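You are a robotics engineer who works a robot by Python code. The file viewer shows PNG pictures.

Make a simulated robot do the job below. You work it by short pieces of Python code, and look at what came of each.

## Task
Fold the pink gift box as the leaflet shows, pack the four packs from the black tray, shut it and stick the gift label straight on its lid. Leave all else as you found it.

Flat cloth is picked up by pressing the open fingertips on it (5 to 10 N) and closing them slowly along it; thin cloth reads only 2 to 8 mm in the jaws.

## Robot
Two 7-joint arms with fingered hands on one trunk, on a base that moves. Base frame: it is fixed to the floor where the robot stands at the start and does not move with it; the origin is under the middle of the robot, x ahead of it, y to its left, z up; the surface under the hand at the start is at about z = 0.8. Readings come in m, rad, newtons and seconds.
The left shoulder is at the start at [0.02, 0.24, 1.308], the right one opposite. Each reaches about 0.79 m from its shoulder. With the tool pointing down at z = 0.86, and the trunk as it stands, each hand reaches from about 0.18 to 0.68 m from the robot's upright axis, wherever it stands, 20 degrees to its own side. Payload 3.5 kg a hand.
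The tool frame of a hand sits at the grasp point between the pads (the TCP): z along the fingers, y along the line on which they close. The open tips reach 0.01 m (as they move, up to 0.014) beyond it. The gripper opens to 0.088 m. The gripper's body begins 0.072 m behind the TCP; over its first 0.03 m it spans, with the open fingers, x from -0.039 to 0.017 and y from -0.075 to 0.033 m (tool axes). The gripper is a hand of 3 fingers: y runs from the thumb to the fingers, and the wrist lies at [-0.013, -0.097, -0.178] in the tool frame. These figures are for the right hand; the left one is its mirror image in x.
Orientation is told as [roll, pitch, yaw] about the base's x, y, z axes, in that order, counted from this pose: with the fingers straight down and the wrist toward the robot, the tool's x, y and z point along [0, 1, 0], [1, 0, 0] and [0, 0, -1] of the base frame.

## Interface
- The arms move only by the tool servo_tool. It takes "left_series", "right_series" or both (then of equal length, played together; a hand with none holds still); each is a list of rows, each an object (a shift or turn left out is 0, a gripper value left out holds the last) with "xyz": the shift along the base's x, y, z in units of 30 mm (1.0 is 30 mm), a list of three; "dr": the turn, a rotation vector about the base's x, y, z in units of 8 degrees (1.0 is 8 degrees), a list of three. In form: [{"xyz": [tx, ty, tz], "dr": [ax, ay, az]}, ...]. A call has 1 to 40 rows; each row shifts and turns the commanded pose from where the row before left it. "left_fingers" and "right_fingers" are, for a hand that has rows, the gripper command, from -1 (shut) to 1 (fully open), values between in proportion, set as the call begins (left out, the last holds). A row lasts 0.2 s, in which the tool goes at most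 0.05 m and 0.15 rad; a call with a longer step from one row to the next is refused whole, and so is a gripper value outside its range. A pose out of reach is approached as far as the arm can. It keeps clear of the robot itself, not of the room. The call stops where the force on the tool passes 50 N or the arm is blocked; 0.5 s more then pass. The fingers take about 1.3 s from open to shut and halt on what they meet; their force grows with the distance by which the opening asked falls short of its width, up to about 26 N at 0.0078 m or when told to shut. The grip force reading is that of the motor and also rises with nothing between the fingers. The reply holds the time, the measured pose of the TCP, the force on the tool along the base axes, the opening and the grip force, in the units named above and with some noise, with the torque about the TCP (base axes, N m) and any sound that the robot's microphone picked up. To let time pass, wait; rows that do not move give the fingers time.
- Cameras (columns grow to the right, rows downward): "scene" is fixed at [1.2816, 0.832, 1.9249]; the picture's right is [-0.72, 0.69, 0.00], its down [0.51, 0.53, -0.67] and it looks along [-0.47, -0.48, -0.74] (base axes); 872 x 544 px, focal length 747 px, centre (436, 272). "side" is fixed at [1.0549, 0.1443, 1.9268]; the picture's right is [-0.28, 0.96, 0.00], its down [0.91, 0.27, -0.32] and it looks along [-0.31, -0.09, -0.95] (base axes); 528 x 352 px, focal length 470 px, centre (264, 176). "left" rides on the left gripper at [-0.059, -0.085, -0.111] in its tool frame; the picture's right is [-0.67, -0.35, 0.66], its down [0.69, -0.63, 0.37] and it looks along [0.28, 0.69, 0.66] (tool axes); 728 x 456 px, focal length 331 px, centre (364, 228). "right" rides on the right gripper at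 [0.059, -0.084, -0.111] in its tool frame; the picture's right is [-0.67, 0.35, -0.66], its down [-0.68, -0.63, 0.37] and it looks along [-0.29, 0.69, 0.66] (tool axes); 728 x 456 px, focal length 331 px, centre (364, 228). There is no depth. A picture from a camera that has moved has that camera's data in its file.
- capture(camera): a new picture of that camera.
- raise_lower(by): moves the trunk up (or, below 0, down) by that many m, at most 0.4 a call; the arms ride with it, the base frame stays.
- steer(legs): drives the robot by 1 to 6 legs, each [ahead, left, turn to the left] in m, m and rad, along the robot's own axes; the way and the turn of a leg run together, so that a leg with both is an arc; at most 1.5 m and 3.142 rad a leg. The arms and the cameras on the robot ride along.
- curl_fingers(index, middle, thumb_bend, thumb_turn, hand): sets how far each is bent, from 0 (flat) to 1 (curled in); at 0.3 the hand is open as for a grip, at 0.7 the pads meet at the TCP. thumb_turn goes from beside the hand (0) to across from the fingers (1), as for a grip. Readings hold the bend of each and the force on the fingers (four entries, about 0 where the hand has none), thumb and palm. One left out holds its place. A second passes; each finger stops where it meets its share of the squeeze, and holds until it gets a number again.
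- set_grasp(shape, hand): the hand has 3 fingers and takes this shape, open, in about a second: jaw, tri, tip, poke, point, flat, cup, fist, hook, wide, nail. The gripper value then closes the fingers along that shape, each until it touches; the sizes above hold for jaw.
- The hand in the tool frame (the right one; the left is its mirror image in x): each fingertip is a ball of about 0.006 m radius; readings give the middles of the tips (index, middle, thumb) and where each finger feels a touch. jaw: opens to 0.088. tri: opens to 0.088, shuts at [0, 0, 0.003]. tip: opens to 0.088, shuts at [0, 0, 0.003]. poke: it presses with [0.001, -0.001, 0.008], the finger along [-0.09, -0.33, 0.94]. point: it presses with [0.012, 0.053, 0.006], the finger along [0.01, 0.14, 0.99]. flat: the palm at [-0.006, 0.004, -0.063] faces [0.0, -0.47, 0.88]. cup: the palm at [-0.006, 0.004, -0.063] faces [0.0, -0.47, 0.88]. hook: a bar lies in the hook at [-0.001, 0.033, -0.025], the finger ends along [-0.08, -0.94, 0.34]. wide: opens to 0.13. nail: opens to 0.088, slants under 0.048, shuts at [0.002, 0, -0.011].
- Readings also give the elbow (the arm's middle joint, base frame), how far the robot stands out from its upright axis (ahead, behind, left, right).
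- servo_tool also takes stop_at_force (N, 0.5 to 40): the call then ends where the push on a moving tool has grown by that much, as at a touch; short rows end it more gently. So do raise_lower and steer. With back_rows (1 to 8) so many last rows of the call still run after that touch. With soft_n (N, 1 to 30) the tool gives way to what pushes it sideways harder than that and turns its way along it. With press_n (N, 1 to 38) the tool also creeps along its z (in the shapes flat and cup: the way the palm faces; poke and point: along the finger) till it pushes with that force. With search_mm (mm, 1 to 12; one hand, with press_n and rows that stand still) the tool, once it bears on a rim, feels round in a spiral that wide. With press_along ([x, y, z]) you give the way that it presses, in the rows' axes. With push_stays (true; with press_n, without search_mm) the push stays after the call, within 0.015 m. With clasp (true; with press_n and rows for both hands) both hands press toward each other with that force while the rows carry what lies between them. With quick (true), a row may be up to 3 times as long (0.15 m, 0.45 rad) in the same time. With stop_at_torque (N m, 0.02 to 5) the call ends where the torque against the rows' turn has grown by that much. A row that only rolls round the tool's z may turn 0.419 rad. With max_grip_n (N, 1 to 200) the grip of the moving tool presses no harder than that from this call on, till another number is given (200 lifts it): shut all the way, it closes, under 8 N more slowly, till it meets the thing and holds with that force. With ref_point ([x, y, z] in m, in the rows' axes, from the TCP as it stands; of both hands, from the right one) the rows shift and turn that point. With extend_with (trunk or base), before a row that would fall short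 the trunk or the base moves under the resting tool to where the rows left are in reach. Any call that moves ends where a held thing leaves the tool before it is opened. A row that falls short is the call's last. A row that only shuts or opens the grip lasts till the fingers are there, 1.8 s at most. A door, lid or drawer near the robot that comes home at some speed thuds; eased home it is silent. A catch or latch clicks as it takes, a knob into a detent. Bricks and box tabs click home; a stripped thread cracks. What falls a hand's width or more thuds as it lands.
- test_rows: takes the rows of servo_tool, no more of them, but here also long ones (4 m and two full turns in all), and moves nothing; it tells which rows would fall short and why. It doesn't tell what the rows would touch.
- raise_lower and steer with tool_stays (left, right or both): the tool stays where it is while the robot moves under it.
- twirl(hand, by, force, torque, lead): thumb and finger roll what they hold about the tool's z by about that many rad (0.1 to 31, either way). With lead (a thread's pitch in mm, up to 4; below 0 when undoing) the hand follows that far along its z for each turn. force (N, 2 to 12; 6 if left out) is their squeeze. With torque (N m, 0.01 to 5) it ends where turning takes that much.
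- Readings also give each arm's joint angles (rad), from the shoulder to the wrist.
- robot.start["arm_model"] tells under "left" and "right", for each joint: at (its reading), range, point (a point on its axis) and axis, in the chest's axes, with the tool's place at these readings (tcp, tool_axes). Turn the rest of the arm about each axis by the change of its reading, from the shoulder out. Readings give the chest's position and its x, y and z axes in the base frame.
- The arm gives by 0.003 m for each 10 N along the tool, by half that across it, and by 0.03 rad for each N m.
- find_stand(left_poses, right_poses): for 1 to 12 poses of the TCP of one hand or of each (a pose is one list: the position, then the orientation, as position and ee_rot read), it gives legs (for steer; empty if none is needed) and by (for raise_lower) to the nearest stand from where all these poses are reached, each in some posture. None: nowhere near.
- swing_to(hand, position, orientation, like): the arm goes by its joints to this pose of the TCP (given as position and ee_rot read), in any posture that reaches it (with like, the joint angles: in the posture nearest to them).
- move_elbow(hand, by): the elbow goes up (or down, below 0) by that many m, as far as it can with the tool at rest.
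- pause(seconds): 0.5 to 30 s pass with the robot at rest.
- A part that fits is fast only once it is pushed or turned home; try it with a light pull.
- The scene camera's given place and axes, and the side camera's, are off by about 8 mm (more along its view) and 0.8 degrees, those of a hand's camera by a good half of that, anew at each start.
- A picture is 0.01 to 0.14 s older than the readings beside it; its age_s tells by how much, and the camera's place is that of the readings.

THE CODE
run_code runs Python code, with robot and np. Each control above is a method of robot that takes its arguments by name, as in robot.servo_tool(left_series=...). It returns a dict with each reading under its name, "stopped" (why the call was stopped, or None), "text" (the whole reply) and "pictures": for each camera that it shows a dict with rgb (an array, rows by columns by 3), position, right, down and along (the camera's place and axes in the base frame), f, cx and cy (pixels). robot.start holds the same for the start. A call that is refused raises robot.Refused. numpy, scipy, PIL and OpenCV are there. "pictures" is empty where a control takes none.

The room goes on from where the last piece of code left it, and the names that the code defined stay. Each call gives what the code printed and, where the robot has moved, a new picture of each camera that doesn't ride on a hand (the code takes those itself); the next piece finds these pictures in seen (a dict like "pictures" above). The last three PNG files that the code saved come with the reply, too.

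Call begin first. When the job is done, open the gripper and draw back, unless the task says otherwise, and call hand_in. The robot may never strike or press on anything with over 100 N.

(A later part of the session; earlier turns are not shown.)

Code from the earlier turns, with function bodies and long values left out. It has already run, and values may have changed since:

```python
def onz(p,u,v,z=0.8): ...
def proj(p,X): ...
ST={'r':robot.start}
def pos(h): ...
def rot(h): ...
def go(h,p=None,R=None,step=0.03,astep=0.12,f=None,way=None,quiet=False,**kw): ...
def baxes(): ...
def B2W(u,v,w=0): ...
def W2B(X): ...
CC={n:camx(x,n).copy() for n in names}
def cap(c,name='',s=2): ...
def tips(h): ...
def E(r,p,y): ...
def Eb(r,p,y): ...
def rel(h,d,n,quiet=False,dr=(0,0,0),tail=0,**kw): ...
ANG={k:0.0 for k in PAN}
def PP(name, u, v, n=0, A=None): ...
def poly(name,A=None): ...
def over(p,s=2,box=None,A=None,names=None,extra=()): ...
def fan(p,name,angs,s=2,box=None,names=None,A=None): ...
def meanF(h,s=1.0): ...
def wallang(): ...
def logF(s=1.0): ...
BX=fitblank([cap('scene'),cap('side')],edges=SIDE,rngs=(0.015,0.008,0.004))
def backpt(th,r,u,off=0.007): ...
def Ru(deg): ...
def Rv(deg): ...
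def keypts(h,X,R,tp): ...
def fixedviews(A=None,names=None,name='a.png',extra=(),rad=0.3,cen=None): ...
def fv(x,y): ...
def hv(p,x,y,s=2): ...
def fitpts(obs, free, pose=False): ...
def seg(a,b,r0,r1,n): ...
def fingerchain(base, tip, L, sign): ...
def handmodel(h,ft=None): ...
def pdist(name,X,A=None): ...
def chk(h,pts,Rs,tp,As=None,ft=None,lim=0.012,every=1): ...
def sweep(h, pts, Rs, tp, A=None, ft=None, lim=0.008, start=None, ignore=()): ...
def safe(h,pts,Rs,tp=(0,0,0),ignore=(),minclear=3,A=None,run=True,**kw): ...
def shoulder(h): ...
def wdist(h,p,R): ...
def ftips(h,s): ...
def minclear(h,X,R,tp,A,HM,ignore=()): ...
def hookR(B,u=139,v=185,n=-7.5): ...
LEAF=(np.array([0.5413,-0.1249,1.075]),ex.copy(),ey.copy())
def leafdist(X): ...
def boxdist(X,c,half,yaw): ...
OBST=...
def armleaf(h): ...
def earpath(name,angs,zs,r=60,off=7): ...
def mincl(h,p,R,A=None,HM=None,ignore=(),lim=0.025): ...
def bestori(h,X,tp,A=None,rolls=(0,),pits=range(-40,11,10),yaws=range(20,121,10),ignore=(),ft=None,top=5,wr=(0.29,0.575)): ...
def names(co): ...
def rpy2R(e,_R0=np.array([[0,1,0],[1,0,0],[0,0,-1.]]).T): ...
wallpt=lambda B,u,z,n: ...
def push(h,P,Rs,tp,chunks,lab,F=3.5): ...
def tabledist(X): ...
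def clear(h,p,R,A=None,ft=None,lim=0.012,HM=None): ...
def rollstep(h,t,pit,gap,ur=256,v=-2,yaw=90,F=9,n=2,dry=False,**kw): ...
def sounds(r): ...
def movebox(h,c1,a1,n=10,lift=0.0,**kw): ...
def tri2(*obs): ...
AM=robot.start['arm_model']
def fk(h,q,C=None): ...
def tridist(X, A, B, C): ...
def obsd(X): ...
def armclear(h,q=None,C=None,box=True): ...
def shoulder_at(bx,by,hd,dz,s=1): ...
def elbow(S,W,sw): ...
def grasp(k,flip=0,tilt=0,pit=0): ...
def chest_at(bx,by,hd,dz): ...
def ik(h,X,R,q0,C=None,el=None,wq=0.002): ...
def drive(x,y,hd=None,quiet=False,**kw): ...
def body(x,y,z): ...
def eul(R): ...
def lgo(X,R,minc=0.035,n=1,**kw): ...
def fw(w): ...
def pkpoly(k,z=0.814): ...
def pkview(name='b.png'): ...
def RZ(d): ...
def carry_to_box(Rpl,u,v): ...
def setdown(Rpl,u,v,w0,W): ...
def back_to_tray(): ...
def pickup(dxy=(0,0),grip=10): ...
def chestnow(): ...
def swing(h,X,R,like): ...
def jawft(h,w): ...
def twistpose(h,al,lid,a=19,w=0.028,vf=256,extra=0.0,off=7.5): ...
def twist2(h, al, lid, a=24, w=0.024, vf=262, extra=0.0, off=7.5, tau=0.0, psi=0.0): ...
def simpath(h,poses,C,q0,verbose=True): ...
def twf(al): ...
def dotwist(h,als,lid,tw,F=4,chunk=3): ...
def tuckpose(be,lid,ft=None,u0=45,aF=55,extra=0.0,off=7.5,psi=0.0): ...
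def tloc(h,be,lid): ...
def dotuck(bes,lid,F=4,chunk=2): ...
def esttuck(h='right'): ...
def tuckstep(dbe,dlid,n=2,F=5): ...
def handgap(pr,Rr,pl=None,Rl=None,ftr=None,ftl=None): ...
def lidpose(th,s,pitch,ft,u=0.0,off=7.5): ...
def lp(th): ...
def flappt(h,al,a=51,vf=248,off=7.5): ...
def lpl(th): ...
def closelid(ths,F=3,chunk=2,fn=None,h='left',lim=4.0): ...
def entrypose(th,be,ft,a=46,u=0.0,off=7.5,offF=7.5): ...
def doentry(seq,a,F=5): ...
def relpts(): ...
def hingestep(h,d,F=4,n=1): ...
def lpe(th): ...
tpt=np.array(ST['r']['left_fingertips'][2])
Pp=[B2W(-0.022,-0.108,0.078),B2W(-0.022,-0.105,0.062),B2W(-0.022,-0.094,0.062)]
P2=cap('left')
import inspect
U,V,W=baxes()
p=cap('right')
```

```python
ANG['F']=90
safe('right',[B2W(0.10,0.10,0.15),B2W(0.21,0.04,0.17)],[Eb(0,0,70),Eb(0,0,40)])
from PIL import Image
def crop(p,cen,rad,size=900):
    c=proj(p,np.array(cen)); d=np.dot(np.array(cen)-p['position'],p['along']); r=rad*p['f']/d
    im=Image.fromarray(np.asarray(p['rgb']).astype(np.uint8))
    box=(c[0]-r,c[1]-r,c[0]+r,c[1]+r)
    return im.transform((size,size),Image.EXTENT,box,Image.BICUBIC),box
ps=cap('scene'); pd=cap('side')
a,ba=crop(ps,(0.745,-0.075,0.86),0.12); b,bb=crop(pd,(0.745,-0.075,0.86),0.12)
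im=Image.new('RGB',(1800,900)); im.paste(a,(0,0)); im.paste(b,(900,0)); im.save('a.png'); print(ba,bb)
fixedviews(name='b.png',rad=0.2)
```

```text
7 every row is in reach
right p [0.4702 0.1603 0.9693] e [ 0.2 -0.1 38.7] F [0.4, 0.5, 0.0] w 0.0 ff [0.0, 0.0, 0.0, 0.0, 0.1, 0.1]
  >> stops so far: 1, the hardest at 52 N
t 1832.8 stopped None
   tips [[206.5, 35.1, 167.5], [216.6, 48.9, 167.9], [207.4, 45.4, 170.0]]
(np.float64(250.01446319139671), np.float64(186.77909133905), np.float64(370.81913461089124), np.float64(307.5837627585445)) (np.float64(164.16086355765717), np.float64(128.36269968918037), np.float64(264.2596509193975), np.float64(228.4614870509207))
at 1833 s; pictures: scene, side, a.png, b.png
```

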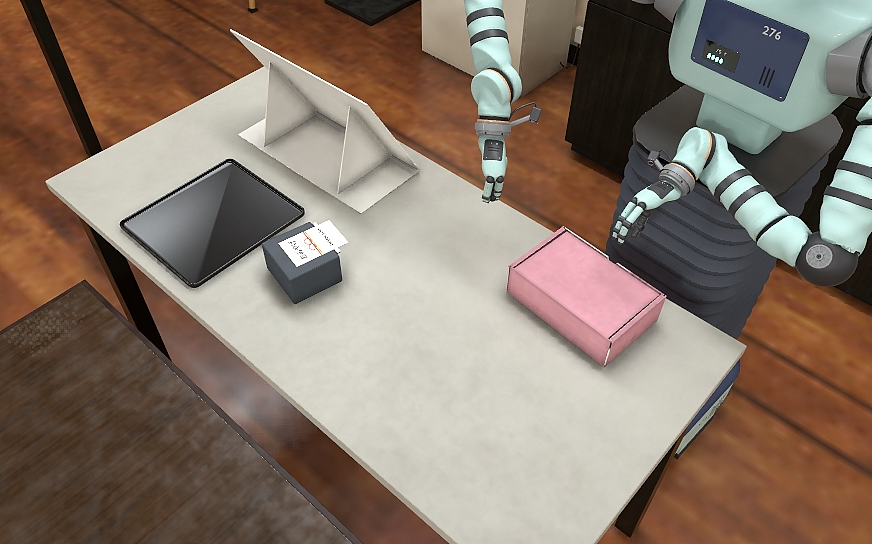

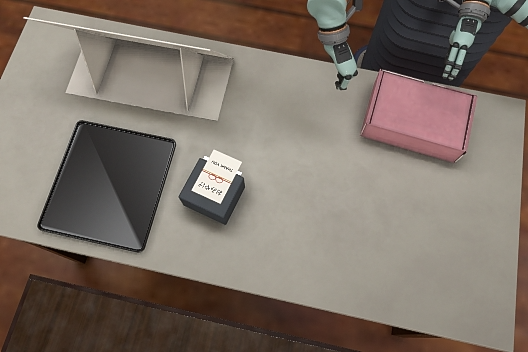

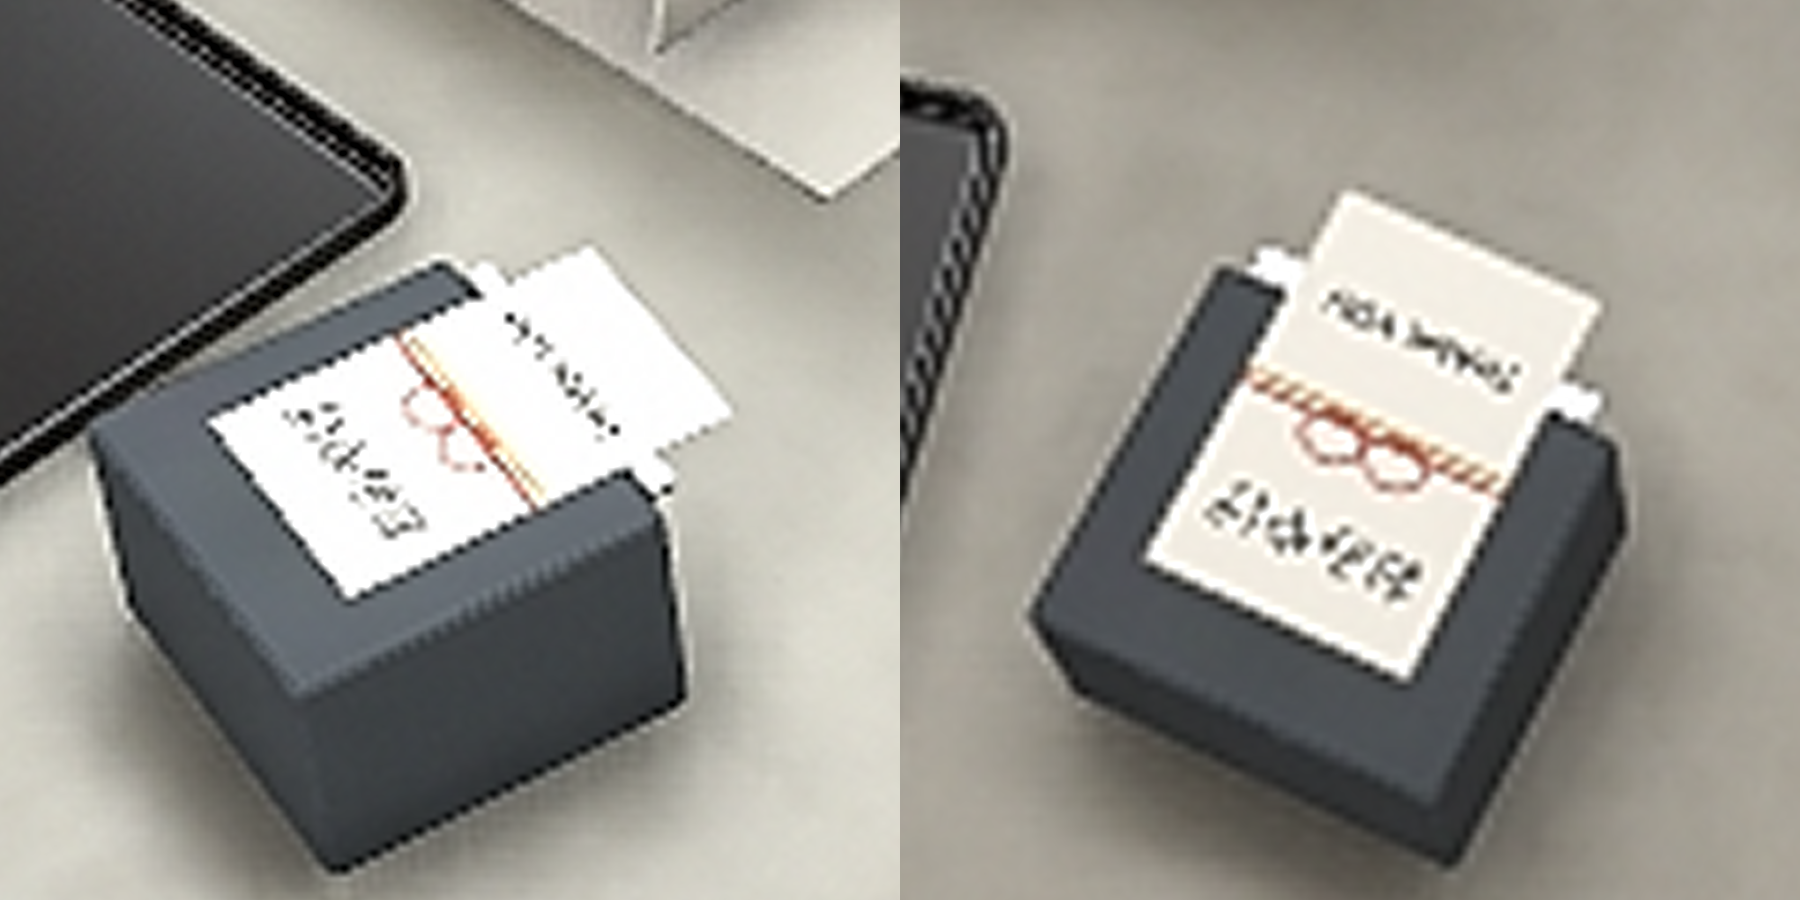

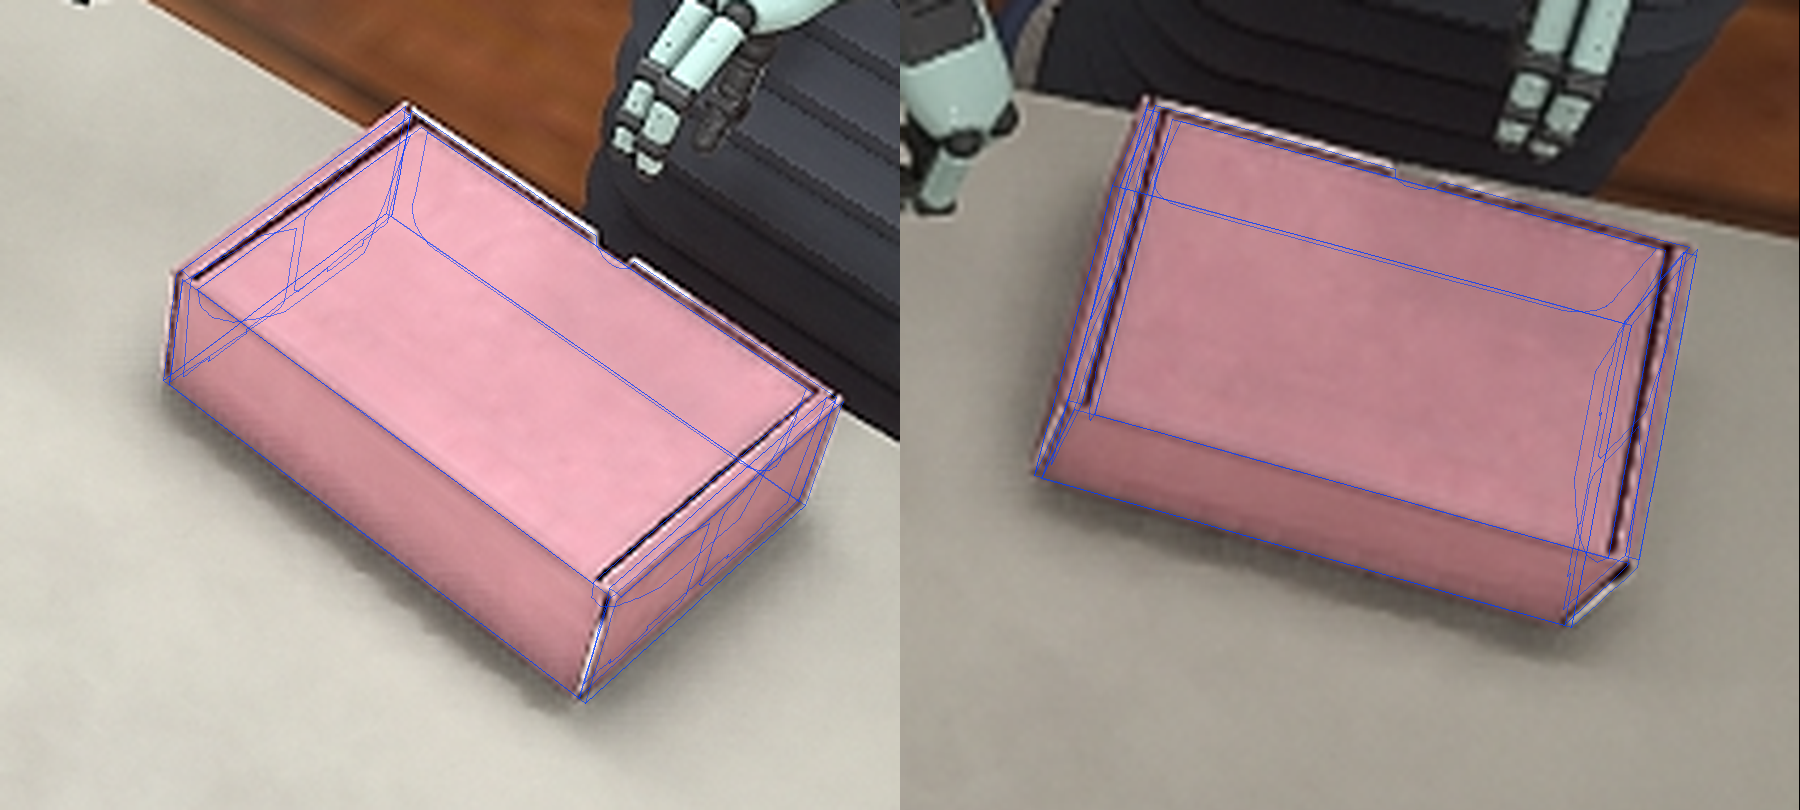

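```python
def cpx(b,x,y,size=900): return (b[0]+(b[2]-b[0])*x/size, b[1]+(b[3]-b[1])*y/size)
sc={'NR':(590,245),'NL':(735,413),'FL':(347,600),'FR':(207,416)}
sd={'NR':(1345-900,190),'NL':(1604-900,299),'FL':(1408-900,680),'FR':(1144-900,560)}
print(type(CC), CC.keys() if hasattr(CC,'keys') else CC)
LB={}
for k in sc:
    a=cpx(ba,*sc[k]); b=cpx(bb,*sd[k])
    try:
        print(k,tri2((ps,*a),(pd,*b)))
    except Exception as e: print('err',e)
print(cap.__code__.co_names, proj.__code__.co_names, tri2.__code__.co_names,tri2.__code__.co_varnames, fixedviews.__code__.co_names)
print(ps['position'],pd['position'])
```

```text
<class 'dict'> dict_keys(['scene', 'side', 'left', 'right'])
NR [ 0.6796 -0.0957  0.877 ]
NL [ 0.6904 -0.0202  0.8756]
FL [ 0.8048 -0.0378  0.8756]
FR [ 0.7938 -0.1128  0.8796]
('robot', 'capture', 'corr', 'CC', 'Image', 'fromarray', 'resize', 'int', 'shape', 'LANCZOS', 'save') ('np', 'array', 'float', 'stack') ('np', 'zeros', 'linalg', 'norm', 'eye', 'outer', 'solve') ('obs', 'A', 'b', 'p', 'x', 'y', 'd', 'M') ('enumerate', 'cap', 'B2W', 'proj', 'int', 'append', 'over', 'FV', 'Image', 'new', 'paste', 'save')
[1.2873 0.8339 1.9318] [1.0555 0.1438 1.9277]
at 1833 s; pictures: none, as the robot has not moved
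```

```python
r=ST['r']
print([k for k in r.keys()])
for h in ('left','right'):
    m=robot.start['arm_model'][h]
    print(h, m.keys() if hasattr(m,'keys') else type(m))
print(AM if len(str(AM))<3000 else str(AM)[:3000])
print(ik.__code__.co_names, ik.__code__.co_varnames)
print(chest_at(0.08,-0.25,0,-0.04)); print(chestnow())
```

```text
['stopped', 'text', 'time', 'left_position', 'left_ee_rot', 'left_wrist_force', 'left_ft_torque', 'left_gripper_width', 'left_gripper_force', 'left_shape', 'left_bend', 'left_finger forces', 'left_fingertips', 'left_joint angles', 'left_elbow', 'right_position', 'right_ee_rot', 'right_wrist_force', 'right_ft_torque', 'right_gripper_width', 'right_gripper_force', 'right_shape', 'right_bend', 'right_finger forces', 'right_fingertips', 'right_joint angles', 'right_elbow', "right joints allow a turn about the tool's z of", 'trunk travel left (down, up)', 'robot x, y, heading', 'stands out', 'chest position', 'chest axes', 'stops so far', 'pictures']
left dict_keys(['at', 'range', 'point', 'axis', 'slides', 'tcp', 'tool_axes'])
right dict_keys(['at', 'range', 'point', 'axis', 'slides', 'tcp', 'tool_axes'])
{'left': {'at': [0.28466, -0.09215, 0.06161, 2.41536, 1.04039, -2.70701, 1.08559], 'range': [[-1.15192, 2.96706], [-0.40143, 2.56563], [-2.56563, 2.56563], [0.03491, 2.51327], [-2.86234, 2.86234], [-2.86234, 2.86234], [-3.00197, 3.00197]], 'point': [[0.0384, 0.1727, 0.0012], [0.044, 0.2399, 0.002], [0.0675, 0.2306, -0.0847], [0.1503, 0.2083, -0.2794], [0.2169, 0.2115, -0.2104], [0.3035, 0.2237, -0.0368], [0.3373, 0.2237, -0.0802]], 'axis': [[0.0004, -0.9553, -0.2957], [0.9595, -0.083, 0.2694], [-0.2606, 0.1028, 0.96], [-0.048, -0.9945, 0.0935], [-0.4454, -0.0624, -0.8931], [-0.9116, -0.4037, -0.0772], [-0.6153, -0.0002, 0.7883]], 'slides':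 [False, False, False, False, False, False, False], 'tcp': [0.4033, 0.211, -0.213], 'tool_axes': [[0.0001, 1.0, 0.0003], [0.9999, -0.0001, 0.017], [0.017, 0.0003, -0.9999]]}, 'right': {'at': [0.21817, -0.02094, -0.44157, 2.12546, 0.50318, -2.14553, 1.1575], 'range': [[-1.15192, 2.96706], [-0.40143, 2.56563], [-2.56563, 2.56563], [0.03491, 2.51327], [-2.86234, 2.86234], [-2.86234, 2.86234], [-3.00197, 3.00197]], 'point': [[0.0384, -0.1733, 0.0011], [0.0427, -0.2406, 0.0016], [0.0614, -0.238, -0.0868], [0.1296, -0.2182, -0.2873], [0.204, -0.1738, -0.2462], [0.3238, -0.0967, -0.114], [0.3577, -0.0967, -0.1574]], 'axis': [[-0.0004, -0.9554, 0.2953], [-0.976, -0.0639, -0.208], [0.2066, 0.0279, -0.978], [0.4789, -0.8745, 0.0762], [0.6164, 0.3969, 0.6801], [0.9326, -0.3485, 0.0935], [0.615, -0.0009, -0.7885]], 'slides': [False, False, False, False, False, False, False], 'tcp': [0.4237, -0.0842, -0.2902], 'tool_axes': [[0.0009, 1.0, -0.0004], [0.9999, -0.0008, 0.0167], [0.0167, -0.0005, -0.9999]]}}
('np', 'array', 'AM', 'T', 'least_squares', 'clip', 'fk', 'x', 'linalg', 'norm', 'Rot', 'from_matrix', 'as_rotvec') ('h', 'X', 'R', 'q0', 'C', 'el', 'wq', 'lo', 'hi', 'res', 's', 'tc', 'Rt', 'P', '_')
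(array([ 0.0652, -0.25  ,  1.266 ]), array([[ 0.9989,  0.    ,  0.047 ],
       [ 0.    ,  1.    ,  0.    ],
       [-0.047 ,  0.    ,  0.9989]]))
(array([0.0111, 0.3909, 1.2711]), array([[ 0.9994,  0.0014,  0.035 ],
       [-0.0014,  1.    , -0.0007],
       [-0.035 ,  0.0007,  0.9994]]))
at 1833 s; pictures: none, as the robot has not moved
```

```python
from scipy.spatial.transform import Rotation as Rot
def RL(psi,pit,roll=0):
    # tool z at heading psi, pitched down by pit; y down (thumb on top)
    z=np.array([np.cos(np.radians(psi))*np.cos(np.radians(pit)),np.sin(np.radians(psi))*np.cos(np.radians(pit)),-np.sin(np.radians(pit))])
    x=np.array([np.sin(np.radians(psi)),-np.cos(np.radians(psi)),0]); y=np.cross(z,x)
    R=np.stack([x,y,z],1)
    return Rot.from_rotvec(z*np.radians(roll)).as_matrix()@R
print(RL(0,0)); print(rot('left'))
o=ik('left',np.array([0.69,-0.06,0.877]),RL(-8.6,0),ST['r']['left_joint angles'],chest_at(0.08,-0.25,0,-0.04)); print(o)
o=fk('left',o[0],chest_at(0.08,-0.25,0,-0.04)); print(o)
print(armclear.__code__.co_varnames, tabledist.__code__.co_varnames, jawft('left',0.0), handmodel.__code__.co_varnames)
```

```text
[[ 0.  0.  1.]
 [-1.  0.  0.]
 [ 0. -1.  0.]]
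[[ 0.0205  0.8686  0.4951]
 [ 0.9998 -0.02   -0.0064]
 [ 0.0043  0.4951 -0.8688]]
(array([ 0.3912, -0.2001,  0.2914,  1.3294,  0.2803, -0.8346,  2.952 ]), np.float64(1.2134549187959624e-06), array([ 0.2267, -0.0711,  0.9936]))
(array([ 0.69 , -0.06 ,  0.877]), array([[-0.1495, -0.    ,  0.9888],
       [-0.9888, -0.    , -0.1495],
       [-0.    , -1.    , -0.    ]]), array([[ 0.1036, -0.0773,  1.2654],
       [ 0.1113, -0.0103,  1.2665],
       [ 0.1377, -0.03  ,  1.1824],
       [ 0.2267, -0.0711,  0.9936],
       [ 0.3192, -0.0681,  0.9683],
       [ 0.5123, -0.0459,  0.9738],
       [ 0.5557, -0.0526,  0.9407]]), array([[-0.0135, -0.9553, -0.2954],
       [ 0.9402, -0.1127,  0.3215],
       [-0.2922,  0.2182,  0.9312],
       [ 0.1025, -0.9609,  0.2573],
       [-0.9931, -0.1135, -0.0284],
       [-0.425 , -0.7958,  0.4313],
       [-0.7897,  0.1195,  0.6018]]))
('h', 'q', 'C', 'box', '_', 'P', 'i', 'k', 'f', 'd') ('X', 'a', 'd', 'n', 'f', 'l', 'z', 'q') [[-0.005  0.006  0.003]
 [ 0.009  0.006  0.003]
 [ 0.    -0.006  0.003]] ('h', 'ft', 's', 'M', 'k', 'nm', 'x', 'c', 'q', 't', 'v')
at 1833 s; pictures: none, as the robot has not moved
```

```python
np.set_printoptions(precision=3,suppress=True,linewidth=160)
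rng=np.random.default_rng(1)
def sols(h,X,R,C,n=14):
    lo,hi=np.array(AM[h]['range']).T; out=[]
    for i in range(n):
        q0=lo+(hi-lo)*rng.uniform(0.1,0.9,7)
        q,e,el=ik(h,X,R,q0,C,wq=0.0005)
        if e<1e-3:
            m=np.minimum(q-lo,hi-q).min()
            out.append((m,q,el))
    out.sort(key=lambda t:-t[0]); return out
import time
t0=time.time()
for h,by in (('left',-0.25),('left',-0.1),('left',-0.4),('right',0.2),('right',0.35)):
    for m,q,el in sols(h,np.array([0.695,-0.06,0.877]),RL(-8.6,0),chest_at(0.09,by,0,-0.04))[:4]:
        print(h,by,round(m,2),q,el)
print(time.time()-t0)
```

```text
left -0.25 0.6 [ 0.425  0.36  -0.477  1.357  0.278 -0.79  -2.404] [0.258 0.072 1.009]
left -0.25 0.21 [ 1.444  0.54  -2.359  1.365  0.115 -0.81  -0.344] [0.424 0.052 1.228]
left -0.25 0.14 [ 1.476  0.504 -2.428  1.363  0.116 -0.815 -0.263] [0.428 0.04  1.233]
left -0.25 0.13 [ 1.479  0.5   -2.436  1.363  0.116 -0.816 -0.254] [0.428 0.039 1.233]
left -0.1 0.73 [ 0.917  0.325 -1.302  1.162  0.244 -0.977 -1.419] [0.366 0.171 1.086]
left -0.1 0.68 [ 0.796  0.274 -1.086  1.159  0.166 -0.967 -1.619] [0.343 0.166 1.059]
left -0.1 0.59 [ 0.684  0.193 -0.866  1.154  0.082 -0.943 -1.831] [0.318 0.152 1.036]
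left -0.1 0.2 [ 0.588  0.086 -0.648  1.149  2.658  0.905  0.61 ] [0.294 0.129 1.017]
left -0.4 1.22 [ 0.795  0.974 -1.34   1.297  0.019 -0.366 -1.438] [0.308 0.048 1.146]
left -0.4 0.93 [ 0.592  0.894 -0.956  1.291  0.382 -0.391 -2.067] [0.278 0.043 1.106]
left -0.4 0.25 [ 1.285 -0.156  2.242  1.289  0.203 -1.184  1.537] [ 0.391 -0.243  1.141]
left -0.4 0.15 [ 0.368  0.611 -0.357  1.278 -2.71   0.589 -0.019] [ 0.24  -0.004  1.036]
right 0.2 1.11 [ 0.753  0.711 -1.166  1.36   0.249 -1.    -1.327] [ 0.324 -0.19   1.097]
right 0.2 1.02 [ 0.976  0.759 -1.543  1.364  0.308 -0.996 -1.02 ] [ 0.359 -0.187  1.143]
right 0.2 1.02 [ 0.597  0.616 -0.877  1.354  0.193 -0.989 -1.584] [ 0.296 -0.177  1.06 ]
right 0.2 1.01 [ 0.593  0.611 -0.867  1.354  0.191 -0.988 -1.593] [ 0.295 -0.177  1.059]
right 0.35 1.22 [ 0.746  0.971 -1.248  1.251  0.163 -0.581 -1.35 ] [ 0.3   -0.101  1.139]
right 0.35 1.21 [ 0.662  0.94  -1.086  1.248  0.209 -0.584 -1.52 ] [ 0.288 -0.099  1.123]
right 0.35 1.21 [ 0.611  0.914 -0.983  1.246  0.238 -0.588 -1.63 ] [ 0.281 -0.097  1.112]
right 0.35 0.52 [ 0.36   0.558 -0.231  1.231  0.405 -0.68  -2.485] [ 0.239 -0.036  1.029]
66.81793403625488
at 1833 s; pictures: none, as the robot has not moved
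```

```python
print(LEAF)
go('right',np.array([0.31,0.16,1.05]),E(0,0,0) if False else Eb(0,0,30))
go('left',np.array([0.37,0.52,1.08]),Eb(0,-30,-10))
drive(-0.06,-0.10,0.0)
r=ST['r']; print(r['robot x, y, heading'], r['left_joint angles'], r['right_joint angles'], r['left_elbow'], r['right_elbow'])
```

```text
(array([ 0.541, -0.125,  1.075]), array([ 0.099, -0.995,  0.   ]), array([-0.501, -0.05 , -0.864]))
right p [0.361 0.16  1.023] e [ 0.3  0.2 32.2] F [0.5, 0.9, -0.3] w 0.0 ff [0.1, 0.0, 0.0, 0.0, 0.0, 0.0]
  >> right hand out of reach, approached as far as the arm can: row 5 (row 5: joint 4 at its end (1 is at the shoulder); short by 0.029 m and 0.035 rad)
  >> stops so far: 1, the hardest at 52 N
t 1834.3 stopped None
left p [0.366 0.461 1.027] e [  0.1 -30.1  -6.5] F [-0.7, 0.3, -0.2] w 0.0573 ff [0.1, 0.1, 0.0, 0.0, 0.0, 0.1]
  >> left hand out of reach, approached as far as the arm can: row 4 (row 4: joint 4 at its end (1 is at the shoulder); short by 0.023 m and 0.017 rad)
  >> stops so far: 1, the hardest at 52 N
t 1835.5 stopped None
base [-0.0599, -0.1107, 0.009] stopped None stands out [0.382, 0.252, 0.438, 0.589] []
[-0.0599, -0.1107, 0.009] [0.607, 0.63, -1.281, 2.508, 0.326, -2.21, 2.08] [1.487, 1.621, -1.895, 2.51, 0.829, -0.728, 1.292] [0.1377, 0.2701, 1.0624] [0.0883, -0.622, 1.351]
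at 1839 s; pictures: scene, side
```

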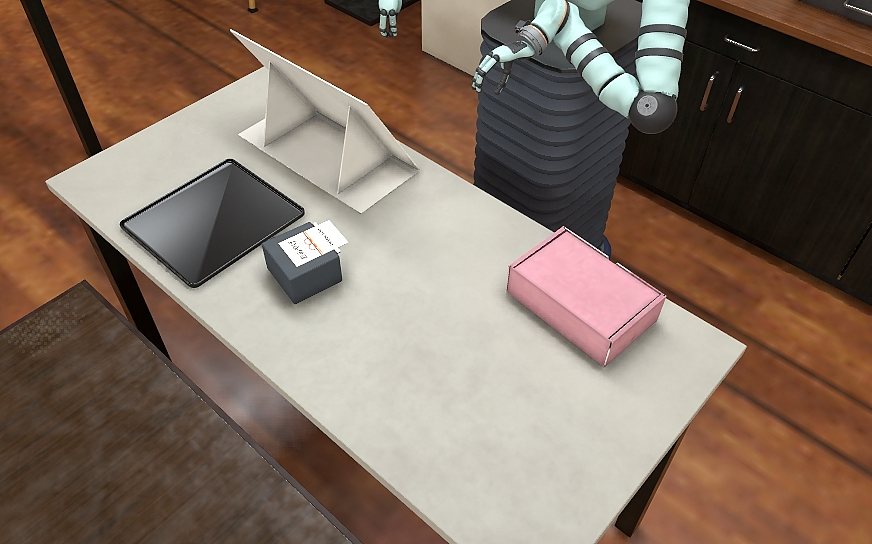

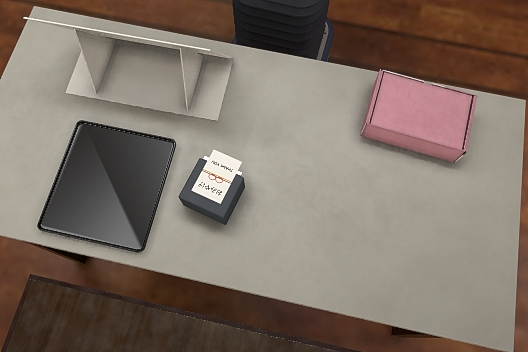

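```python
C=chestnow(); q0=np.array(ST['r']['left_joint angles'])
like=[0.8,0.3,-1.2,1.9,0.2,-1.2,-1.4]
X=np.array([0.43,0.10,1.02]); R=RL(-8.6,5)
q1,e,el=ik('left',X,R,like,C); print(q1,e,el)
for t in np.linspace(0,1,11):
    q=q0+(q1-q0)*t; tc,Rt,P,_=fk('left',q,C)
    print(round(t,1),tc,P[3],P[5],round(float(OBST['leaflet'](tc[None])[0]),3) if True else '', armclear('left',q,C))
```

```text
[ 0.776  1.12  -1.114  2.187  0.674 -1.285 -1.469] 3.8262997121798735e-07 [0.135 0.365 1.185]
0.0 [ 0.277 -0.04   1.027] [0.137 0.266 1.062] [ 0.106 -0.011  1.132] 0.218 (0.233, 'box')
0.1 [ 0.287 -0.023  1.01 ] [0.14  0.278 1.073] [ 0.122 -0.004  1.126] 0.21 (0.236, 'box')
0.2 [ 0.299 -0.004  0.999] [0.142 0.289 1.084] [0.137 0.004 1.121] 0.207 (0.238, 'box')
0.3 [0.313 0.015 0.992] [0.143 0.3   1.095] [0.153 0.014 1.118] 0.207 (0.237, 'box')
0.4 [0.328 0.034 0.989] [0.144 0.311 1.107] [0.17  0.025 1.115] 0.209 (0.237, 'box')
0.5 [0.345 0.05  0.99 ] [0.144 0.321 1.119] [0.186 0.037 1.114] 0.213 (0.24, 'box')
0.6 [0.363 0.064 0.993] [0.144 0.331 1.132] [0.202 0.05  1.115] 0.217 (0.239, 'table')
0.7 [0.381 0.076 0.998] [0.142 0.34  1.145] [0.217 0.064 1.116] 0.22 (0.236, 'table')
0.8 [0.399 0.085 1.004] [0.14  0.349 1.158] [0.233 0.08  1.12 ] 0.223 (0.229, 'box')
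0.9 [0.415 0.093 1.011] [0.138 0.357 1.171] [0.247 0.096 1.125] 0.226 (0.22, 'box')
1.0 [0.43 0.1  1.02] [0.135 0.365 1.185] [0.261 0.113 1.132] 0.229 (0.213, 'box')
at 1839 s; pictures: none, as the robot has not moved
```

```python
swing('left',X,R,list(q1))
print(ST['r']['left_joint angles'],ST['r']['left_elbow'])
drive(0.07,-0.11,0.0)
print(pos('left'),pos('right'))
p=cap('left','a.png')
```

```text
ik [ 0.78  1.12 -1.11  2.19  0.67 -1.28 -1.47] 0.0 [0.13 0.37 1.18]
[0.43  0.099 1.02 ] [0.794, 1.122, -1.134, 2.197, 0.67, -1.293, -1.447] [0.1347, 0.3693, 1.1893] None
[0.794, 1.122, -1.134, 2.197, 0.67, -1.293, -1.447] [0.1347, 0.3693, 1.1893]
base [0.0744, -0.1063, -0.0] stopped None stands out [0.503, 0.253, 0.538, 0.587] []
[0.562 0.096 1.019] [ 0.405 -0.341  1.023]
at 1844 s; pictures: scene, side, a.png
```

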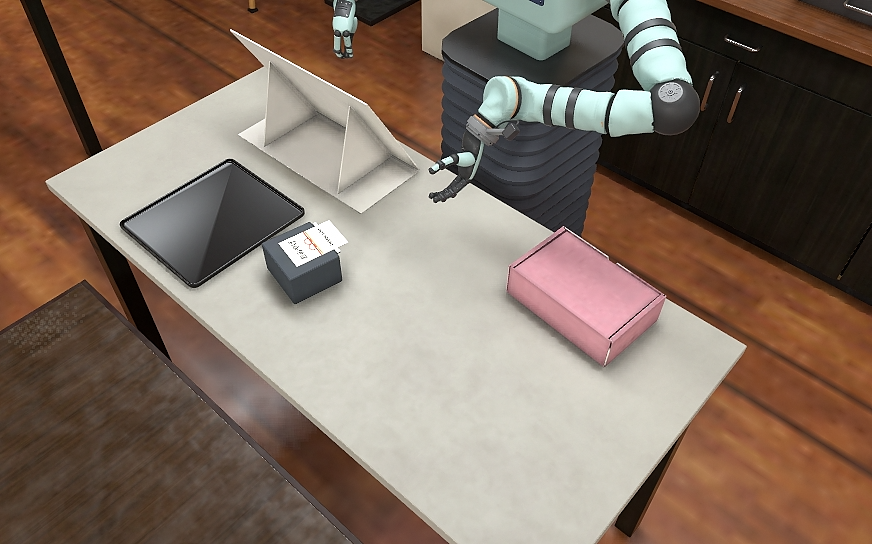

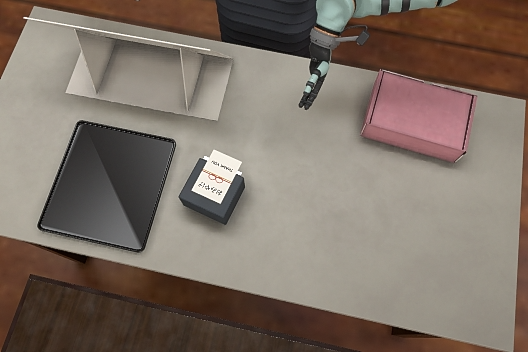

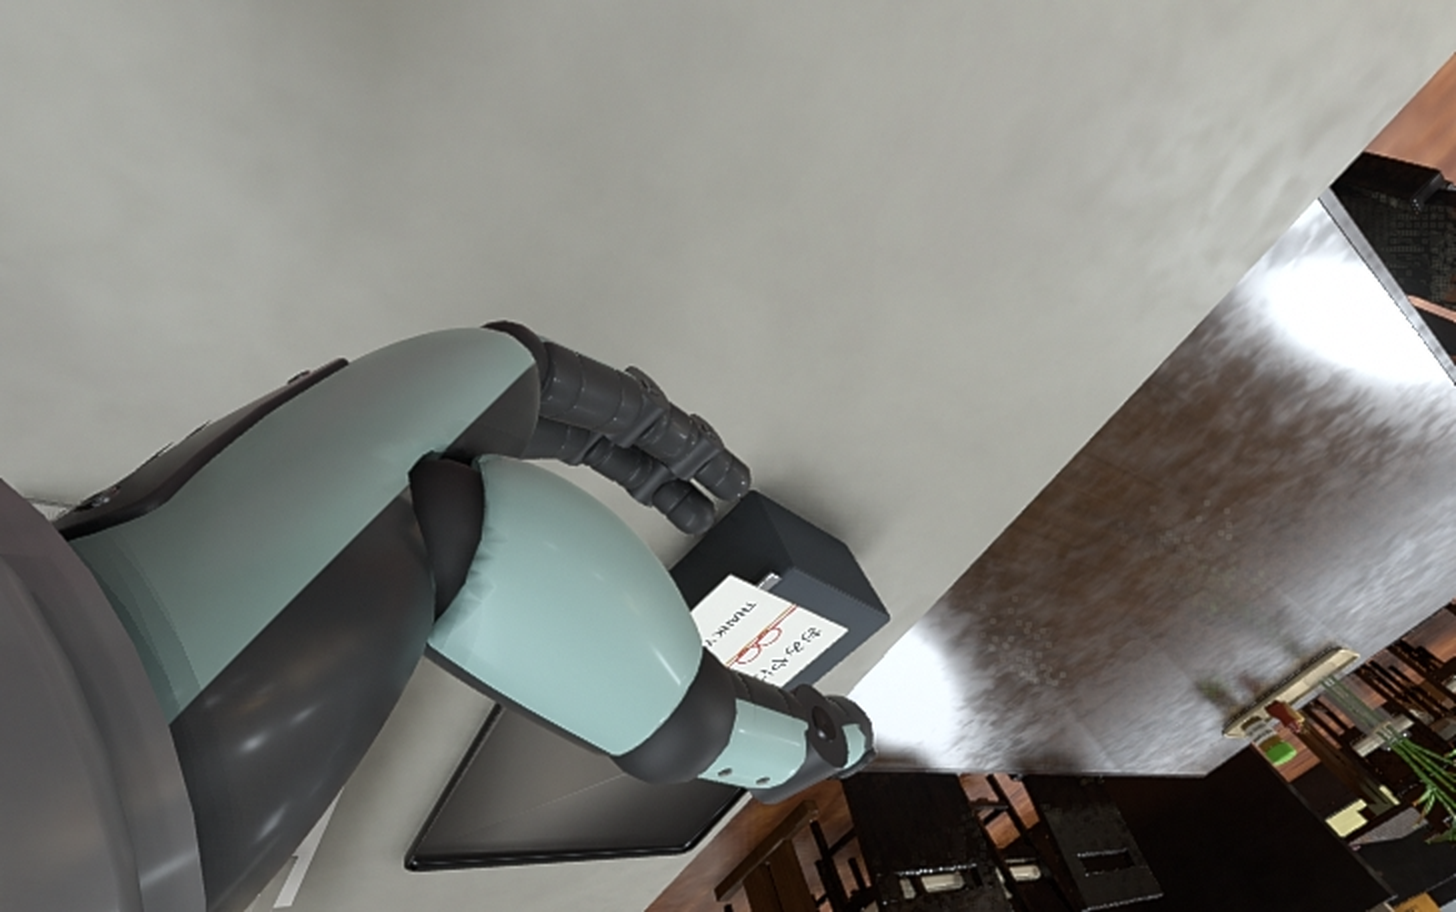

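```python
go('left',np.array([0.74,-0.04,0.985]),RL(-8.6,5))
p1=cap('left','a.png'); print(ST['r']['left_joint angles'],ST['r']['left_elbow'])
go('left',np.array([0.62,-0.02,0.96]),RL(-8.6,0))
go('left',np.array([0.62,-0.02,0.885]),RL(-8.6,0))
p2=cap('left','b.png'); print(ST['r']['left_joint angles'],ST['r']['left_elbow'])
```

```text
left p [ 0.739 -0.04   0.986] e [  0.6  84.9 172. ] F [-0.6, 0.3, -0.1] w 0.0573 ff [0.0, 0.1, 0.0, 0.0, 0.0, 0.1]
  >> stops so far: 1, the hardest at 52 N
t 1846.4 stopped None
[1.119, 0.475, -1.218, 1.239, 0.73, -1.047, -1.712] [0.3825, 0.1868, 1.1596]
left p [ 0.624 -0.022  0.96 ] e [-48.3  89.8 123. ] F [0.0, 0.4, 0.3] w 0.0573 ff [0.0, 0.0, 0.0, 0.0, 0.0, 0.0]
  >> stops so far: 1, the hardest at 52 N
t 1848.0 stopped None
left p [ 0.62  -0.019  0.888] e [-175.    89.8   -3.6] F [-0.1, 1.1, -0.1] w 0.0573 ff [0.1, 0.1, 0.1, 0.0, 0.0, 0.0]
  >> stops so far: 1, the hardest at 52 N
t 1849.7 stopped None
[0.778, 0.557, -1.299, 1.562, 0.22, -1.147, -1.34] [0.3175, 0.237, 1.082]
at 1850 s; pictures: scene, side, a.png, b.png
```

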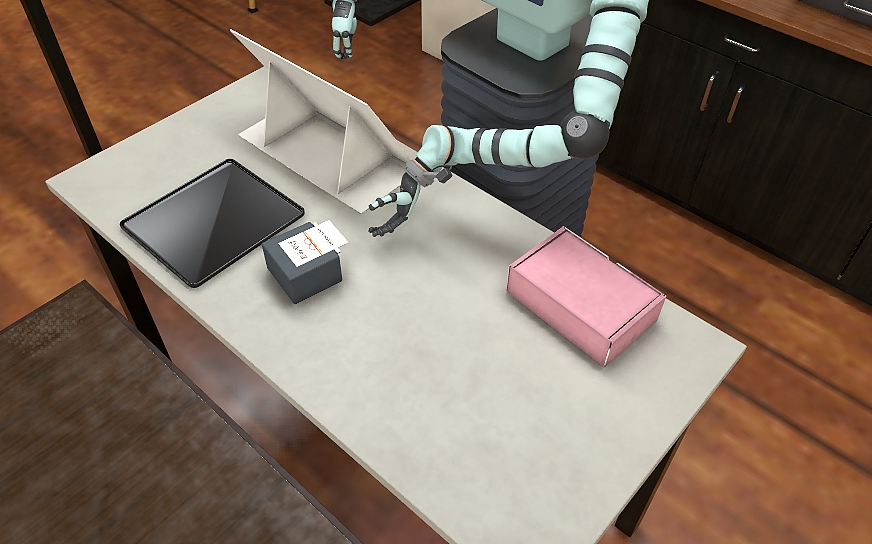

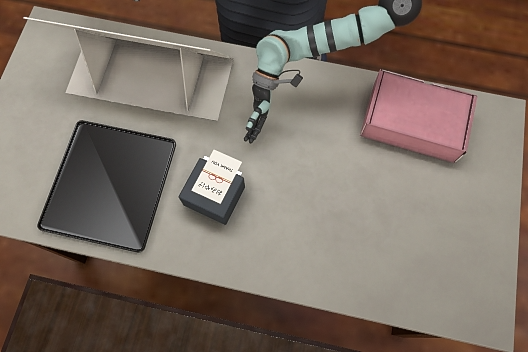

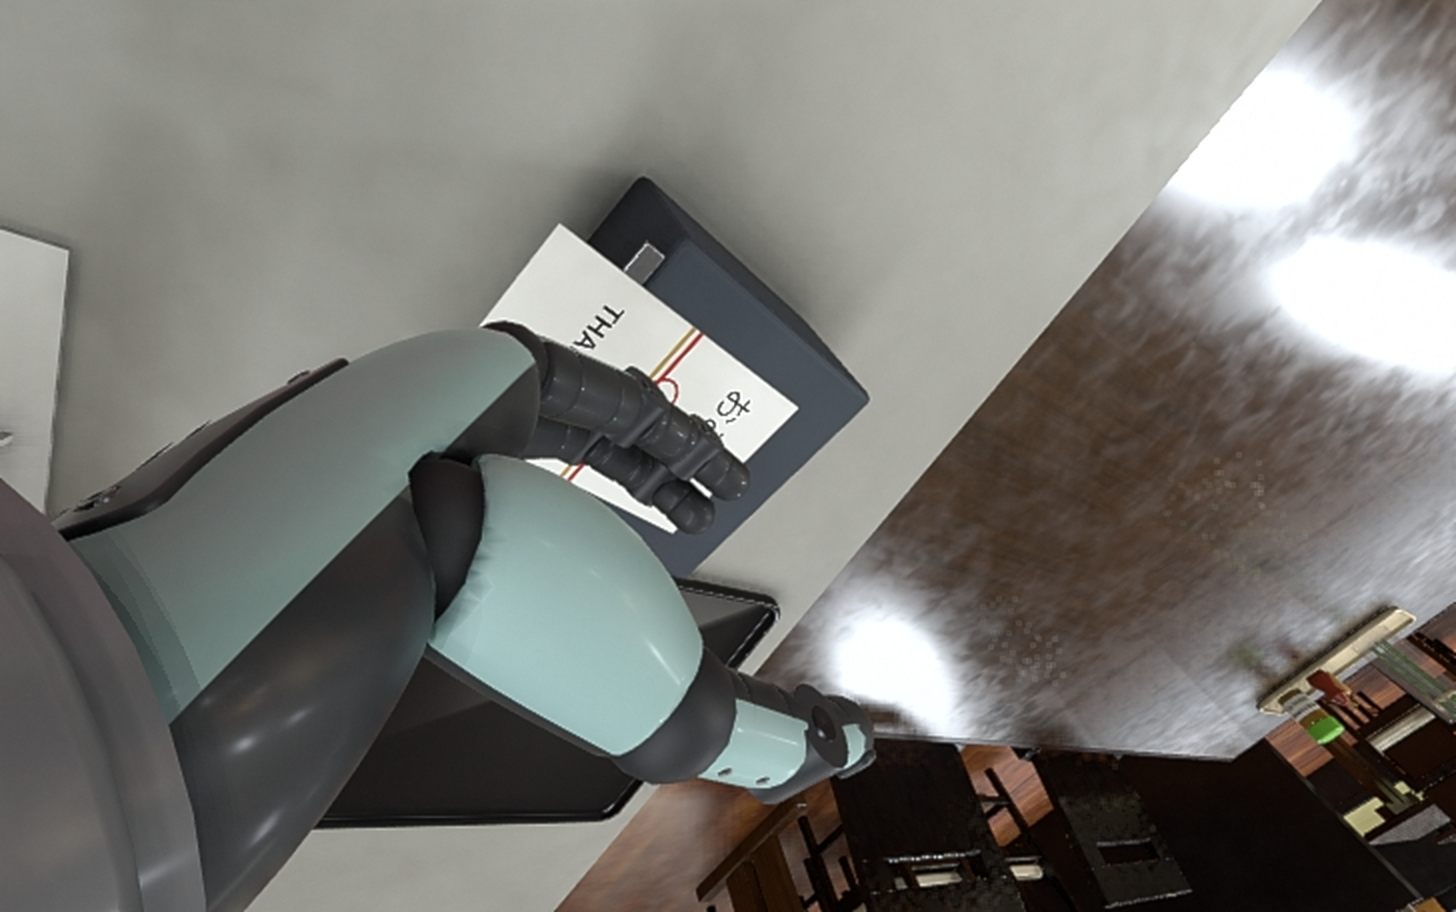

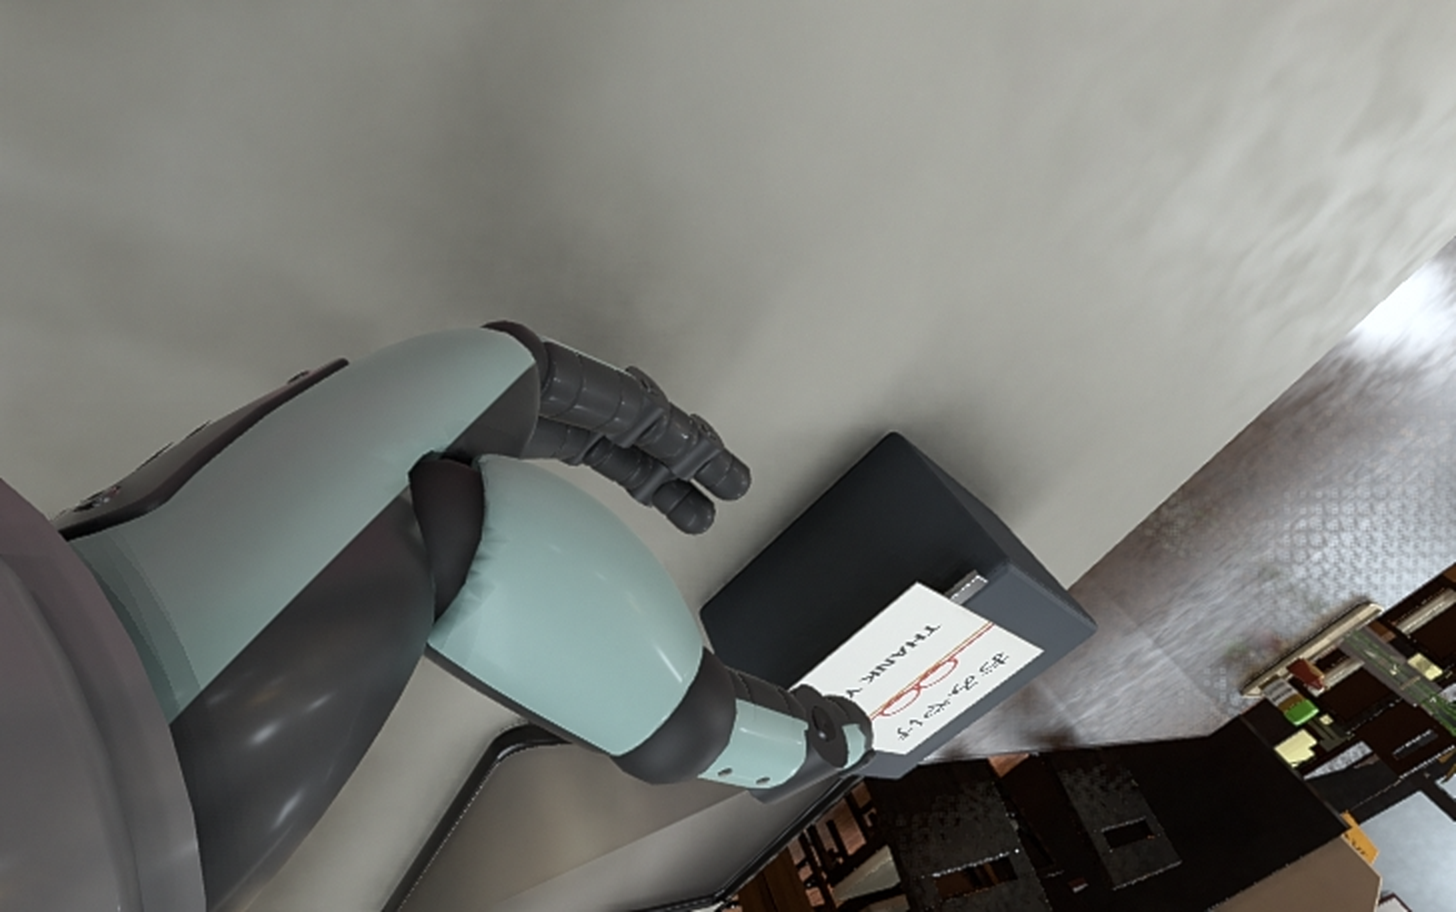

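```python
def h2(p,x,y): return (p,x/2-0.25+0.25,y/2-0.25+0.25)
NL=tri2(h2(p1,559,224),h2(p2,918,583)); FL=tri2(h2(p1,798,409),h2(p2,1043,650))
lip=tri2(h2(p1,646,241),h2(p2,974,571)); 
np.set_printoptions(precision=4,suppress=True,linewidth=160)
print(NL,FL,lip)
for z in (0.875,0.877,0.879):
    print(z,onz(*h2(p1,559,224),z),onz(*h2(p2,918,583),z),onz(*h2(p1,798,409),z),onz(*h2(p2,1043,650),z),onz(*h2(p2,905,754),z))
print(np.degrees(np.arctan2(*(FL-NL)[[1,0]])),np.linalg.norm(FL-NL))
print(ST['r']['left_fingertips'],ST['r']['left_shape'],ST['r']['left_bend'])
M=handmodel('left',jawft('left',0.0)); print(type(M)); print(M if len(str(M))<3000 else str(M)[:3000])
```

```text
[ 0.6909 -0.0145  0.8762] [ 0.8038 -0.0325  0.8762] [ 0.7169 -0.0067  0.8729]
0.875 [ 0.6913 -0.0144  0.875 ] [ 0.6931 -0.0158  0.875 ] [ 0.8049 -0.0326  0.875 ] [ 0.8076 -0.0339  0.875 ] [ 0.7963 -0.1108  0.875 ]
0.877 [ 0.6908 -0.0139  0.877 ] [ 0.6893 -0.0143  0.877 ] [ 0.8032 -0.0319  0.877 ] [ 0.8014 -0.032   0.877 ] [ 0.7903 -0.1073  0.877 ]
0.879 [ 0.6903 -0.0134  0.879 ] [ 0.6856 -0.0129  0.879 ] [ 0.8016 -0.0313  0.879 ] [ 0.7953 -0.0301  0.879 ] [ 0.7844 -0.1038  0.879 ]
-9.02752155617503 0.11436147821192746
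[[-0.0052, 0.0345, 0.0037], [0.0082, 0.0342, 0.0045], [-0.0006, -0.0344, 0.0032]] jaw [0.44, 0.44, 0.44, 0.99]
<class 'dict'>
{'index': (array([[-0.006 ,  0.024 , -0.068 ],
       [-0.0059,  0.024 , -0.0602],
       [-0.0058,  0.0239, -0.0524],
       [-0.0057,  0.0239, -0.0446],
       [-0.0056,  0.0238, -0.0368],
       [-0.0055,  0.0238, -0.029 ],
       [-0.0055,  0.0238, -0.029 ],
       [-0.0054,  0.021 , -0.0222],
       [-0.0053,  0.0182, -0.0154],
       [-0.0052,  0.0154, -0.0087],
       [-0.0052,  0.0154, -0.0087],
       [-0.0051,  0.0123, -0.0048],
       [-0.0051,  0.0091, -0.0009],
       [-0.005 ,  0.006 ,  0.003 ]]), array([0.007 , 0.007 , 0.007 , 0.007 , 0.007 , 0.007 , 0.007 , 0.0068, 0.0067, 0.0065, 0.0065, 0.0063, 0.0062, 0.006 ])), 'middle': (array([[ 0.009 ,  0.024 , -0.068 ],
       [ 0.009 ,  0.024 , -0.0602],
       [ 0.009 ,  0.0239, -0.0524],
       [ 0.009 ,  0.0239, -0.0446],
       [ 0.009 ,  0.0238, -0.0368],
       [ 0.009 ,  0.0238, -0.029 ],
       [ 0.009 ,  0.0238, -0.029 ],
       [ 0.009 ,  0.021 , -0.0222],
       [ 0.009 ,  0.0182, -0.0154],
       [ 0.009 ,  0.0154, -0.0087],
       [ 0.009 ,  0.0154, -0.0087],
       [ 0.009 ,  0.0123, -0.0048],
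       [ 0.009 ,  0.0091, -0.0009],
       [ 0.009 ,  0.006 ,  0.003 ]]), array([0.007 , 0.007 , 0.007 , 0.007 , 0.007 , 0.007 , 0.007 , 0.0068, 0.0067, 0.0065, 0.0065, 0.0063, 0.0062, 0.006 ])), 'thumbbase': (array([[-0.002 , -0.025 , -0.077 ],
       [-0.0018, -0.0241, -0.0683],
       [-0.0016, -0.0233, -0.0596],
       [-0.0014, -0.0224, -0.0509],
       [-0.0012, -0.0215, -0.0422]]), array([0.013 , 0.0123, 0.0115, 0.0107, 0.01  ])), 'thumb': (array([[-0.0012, -0.0215, -0.0422],
       [-0.001 , -0.0197, -0.0357],
       [-0.0008, -0.0179, -0.0292],
       [-0.0007, -0.0161, -0.0227],
       [-0.0005, -0.0142, -0.0162],
       [-0.0005, -0.0142, -0.0162],
       [-0.0004, -0.0122, -0.0114],
       [-0.0003, -0.0101, -0.0066],
       [-0.0001, -0.0081, -0.0018],
       [-0.    , -0.006 ,  0.003 ]]), array([0.008 , 0.0077, 0.0075, 0.0073, 0.007 , 0.007 , 0.0067, 0.0065, 0.0063, 0.006 ])), 'palm': (array([[ 0.011 ,  0.018 , -0.075 ],
       [ 0.011 ,  0.0075, -0.0797],
       [ 0.011 , -0.003 , -0.0843],
       [ 0.011 , -0.0135, -0.089 ],
       [ 0.011 , -0.024 , -0.0937],
       [ 0.011 , -0.0345, -0.0983],
       [ 0.011 , -0.045 , -0.103 ],
       [-0.005 ,  0.018 , -0.075 ],
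       [-0.005 ,  0.0075, -0.0797],
       [-0.005 , -0.003 , -0.0843],
       [-0.005 , -0.0135, -0.089 ],
       [-0.005 , -0.024 , -0.0937],
       [-0.005 , -0.0345, -0.0983],
       [-0.005 , -0.045 , -0.103 ]]), array([0.009 , 0.0102, 0.0113, 0.0125, 0.0137, 0.0148, 0.016 , 0.009 , 0.0102, 0.0113, 0.0125, 0.0137, 0.0148, 0.016 ])), 'ring': (array([[-0.014 , -0.064 , -0.115 ],
       [-0.0111, -0.0588, -0.1247],
       [-0.003 , -0.055 , -0.1318],
       [ 0.008 , -0.0537, -0.1344],
       [ 0.019 , -0.055 , -0.1318],
       [ 0.027 , -0.0588, -0.1247],
       [ 0.03  , -0.064 , -0.115 ],
       [ 0.0271, -0.0692, -0.1054],
       [ 0.019 , -0.0729, -0.0983],
       [ 0.0081, -0.0743, -0.0956],
       [
at 1850 s; pictures: none, as the robot has not moved
```

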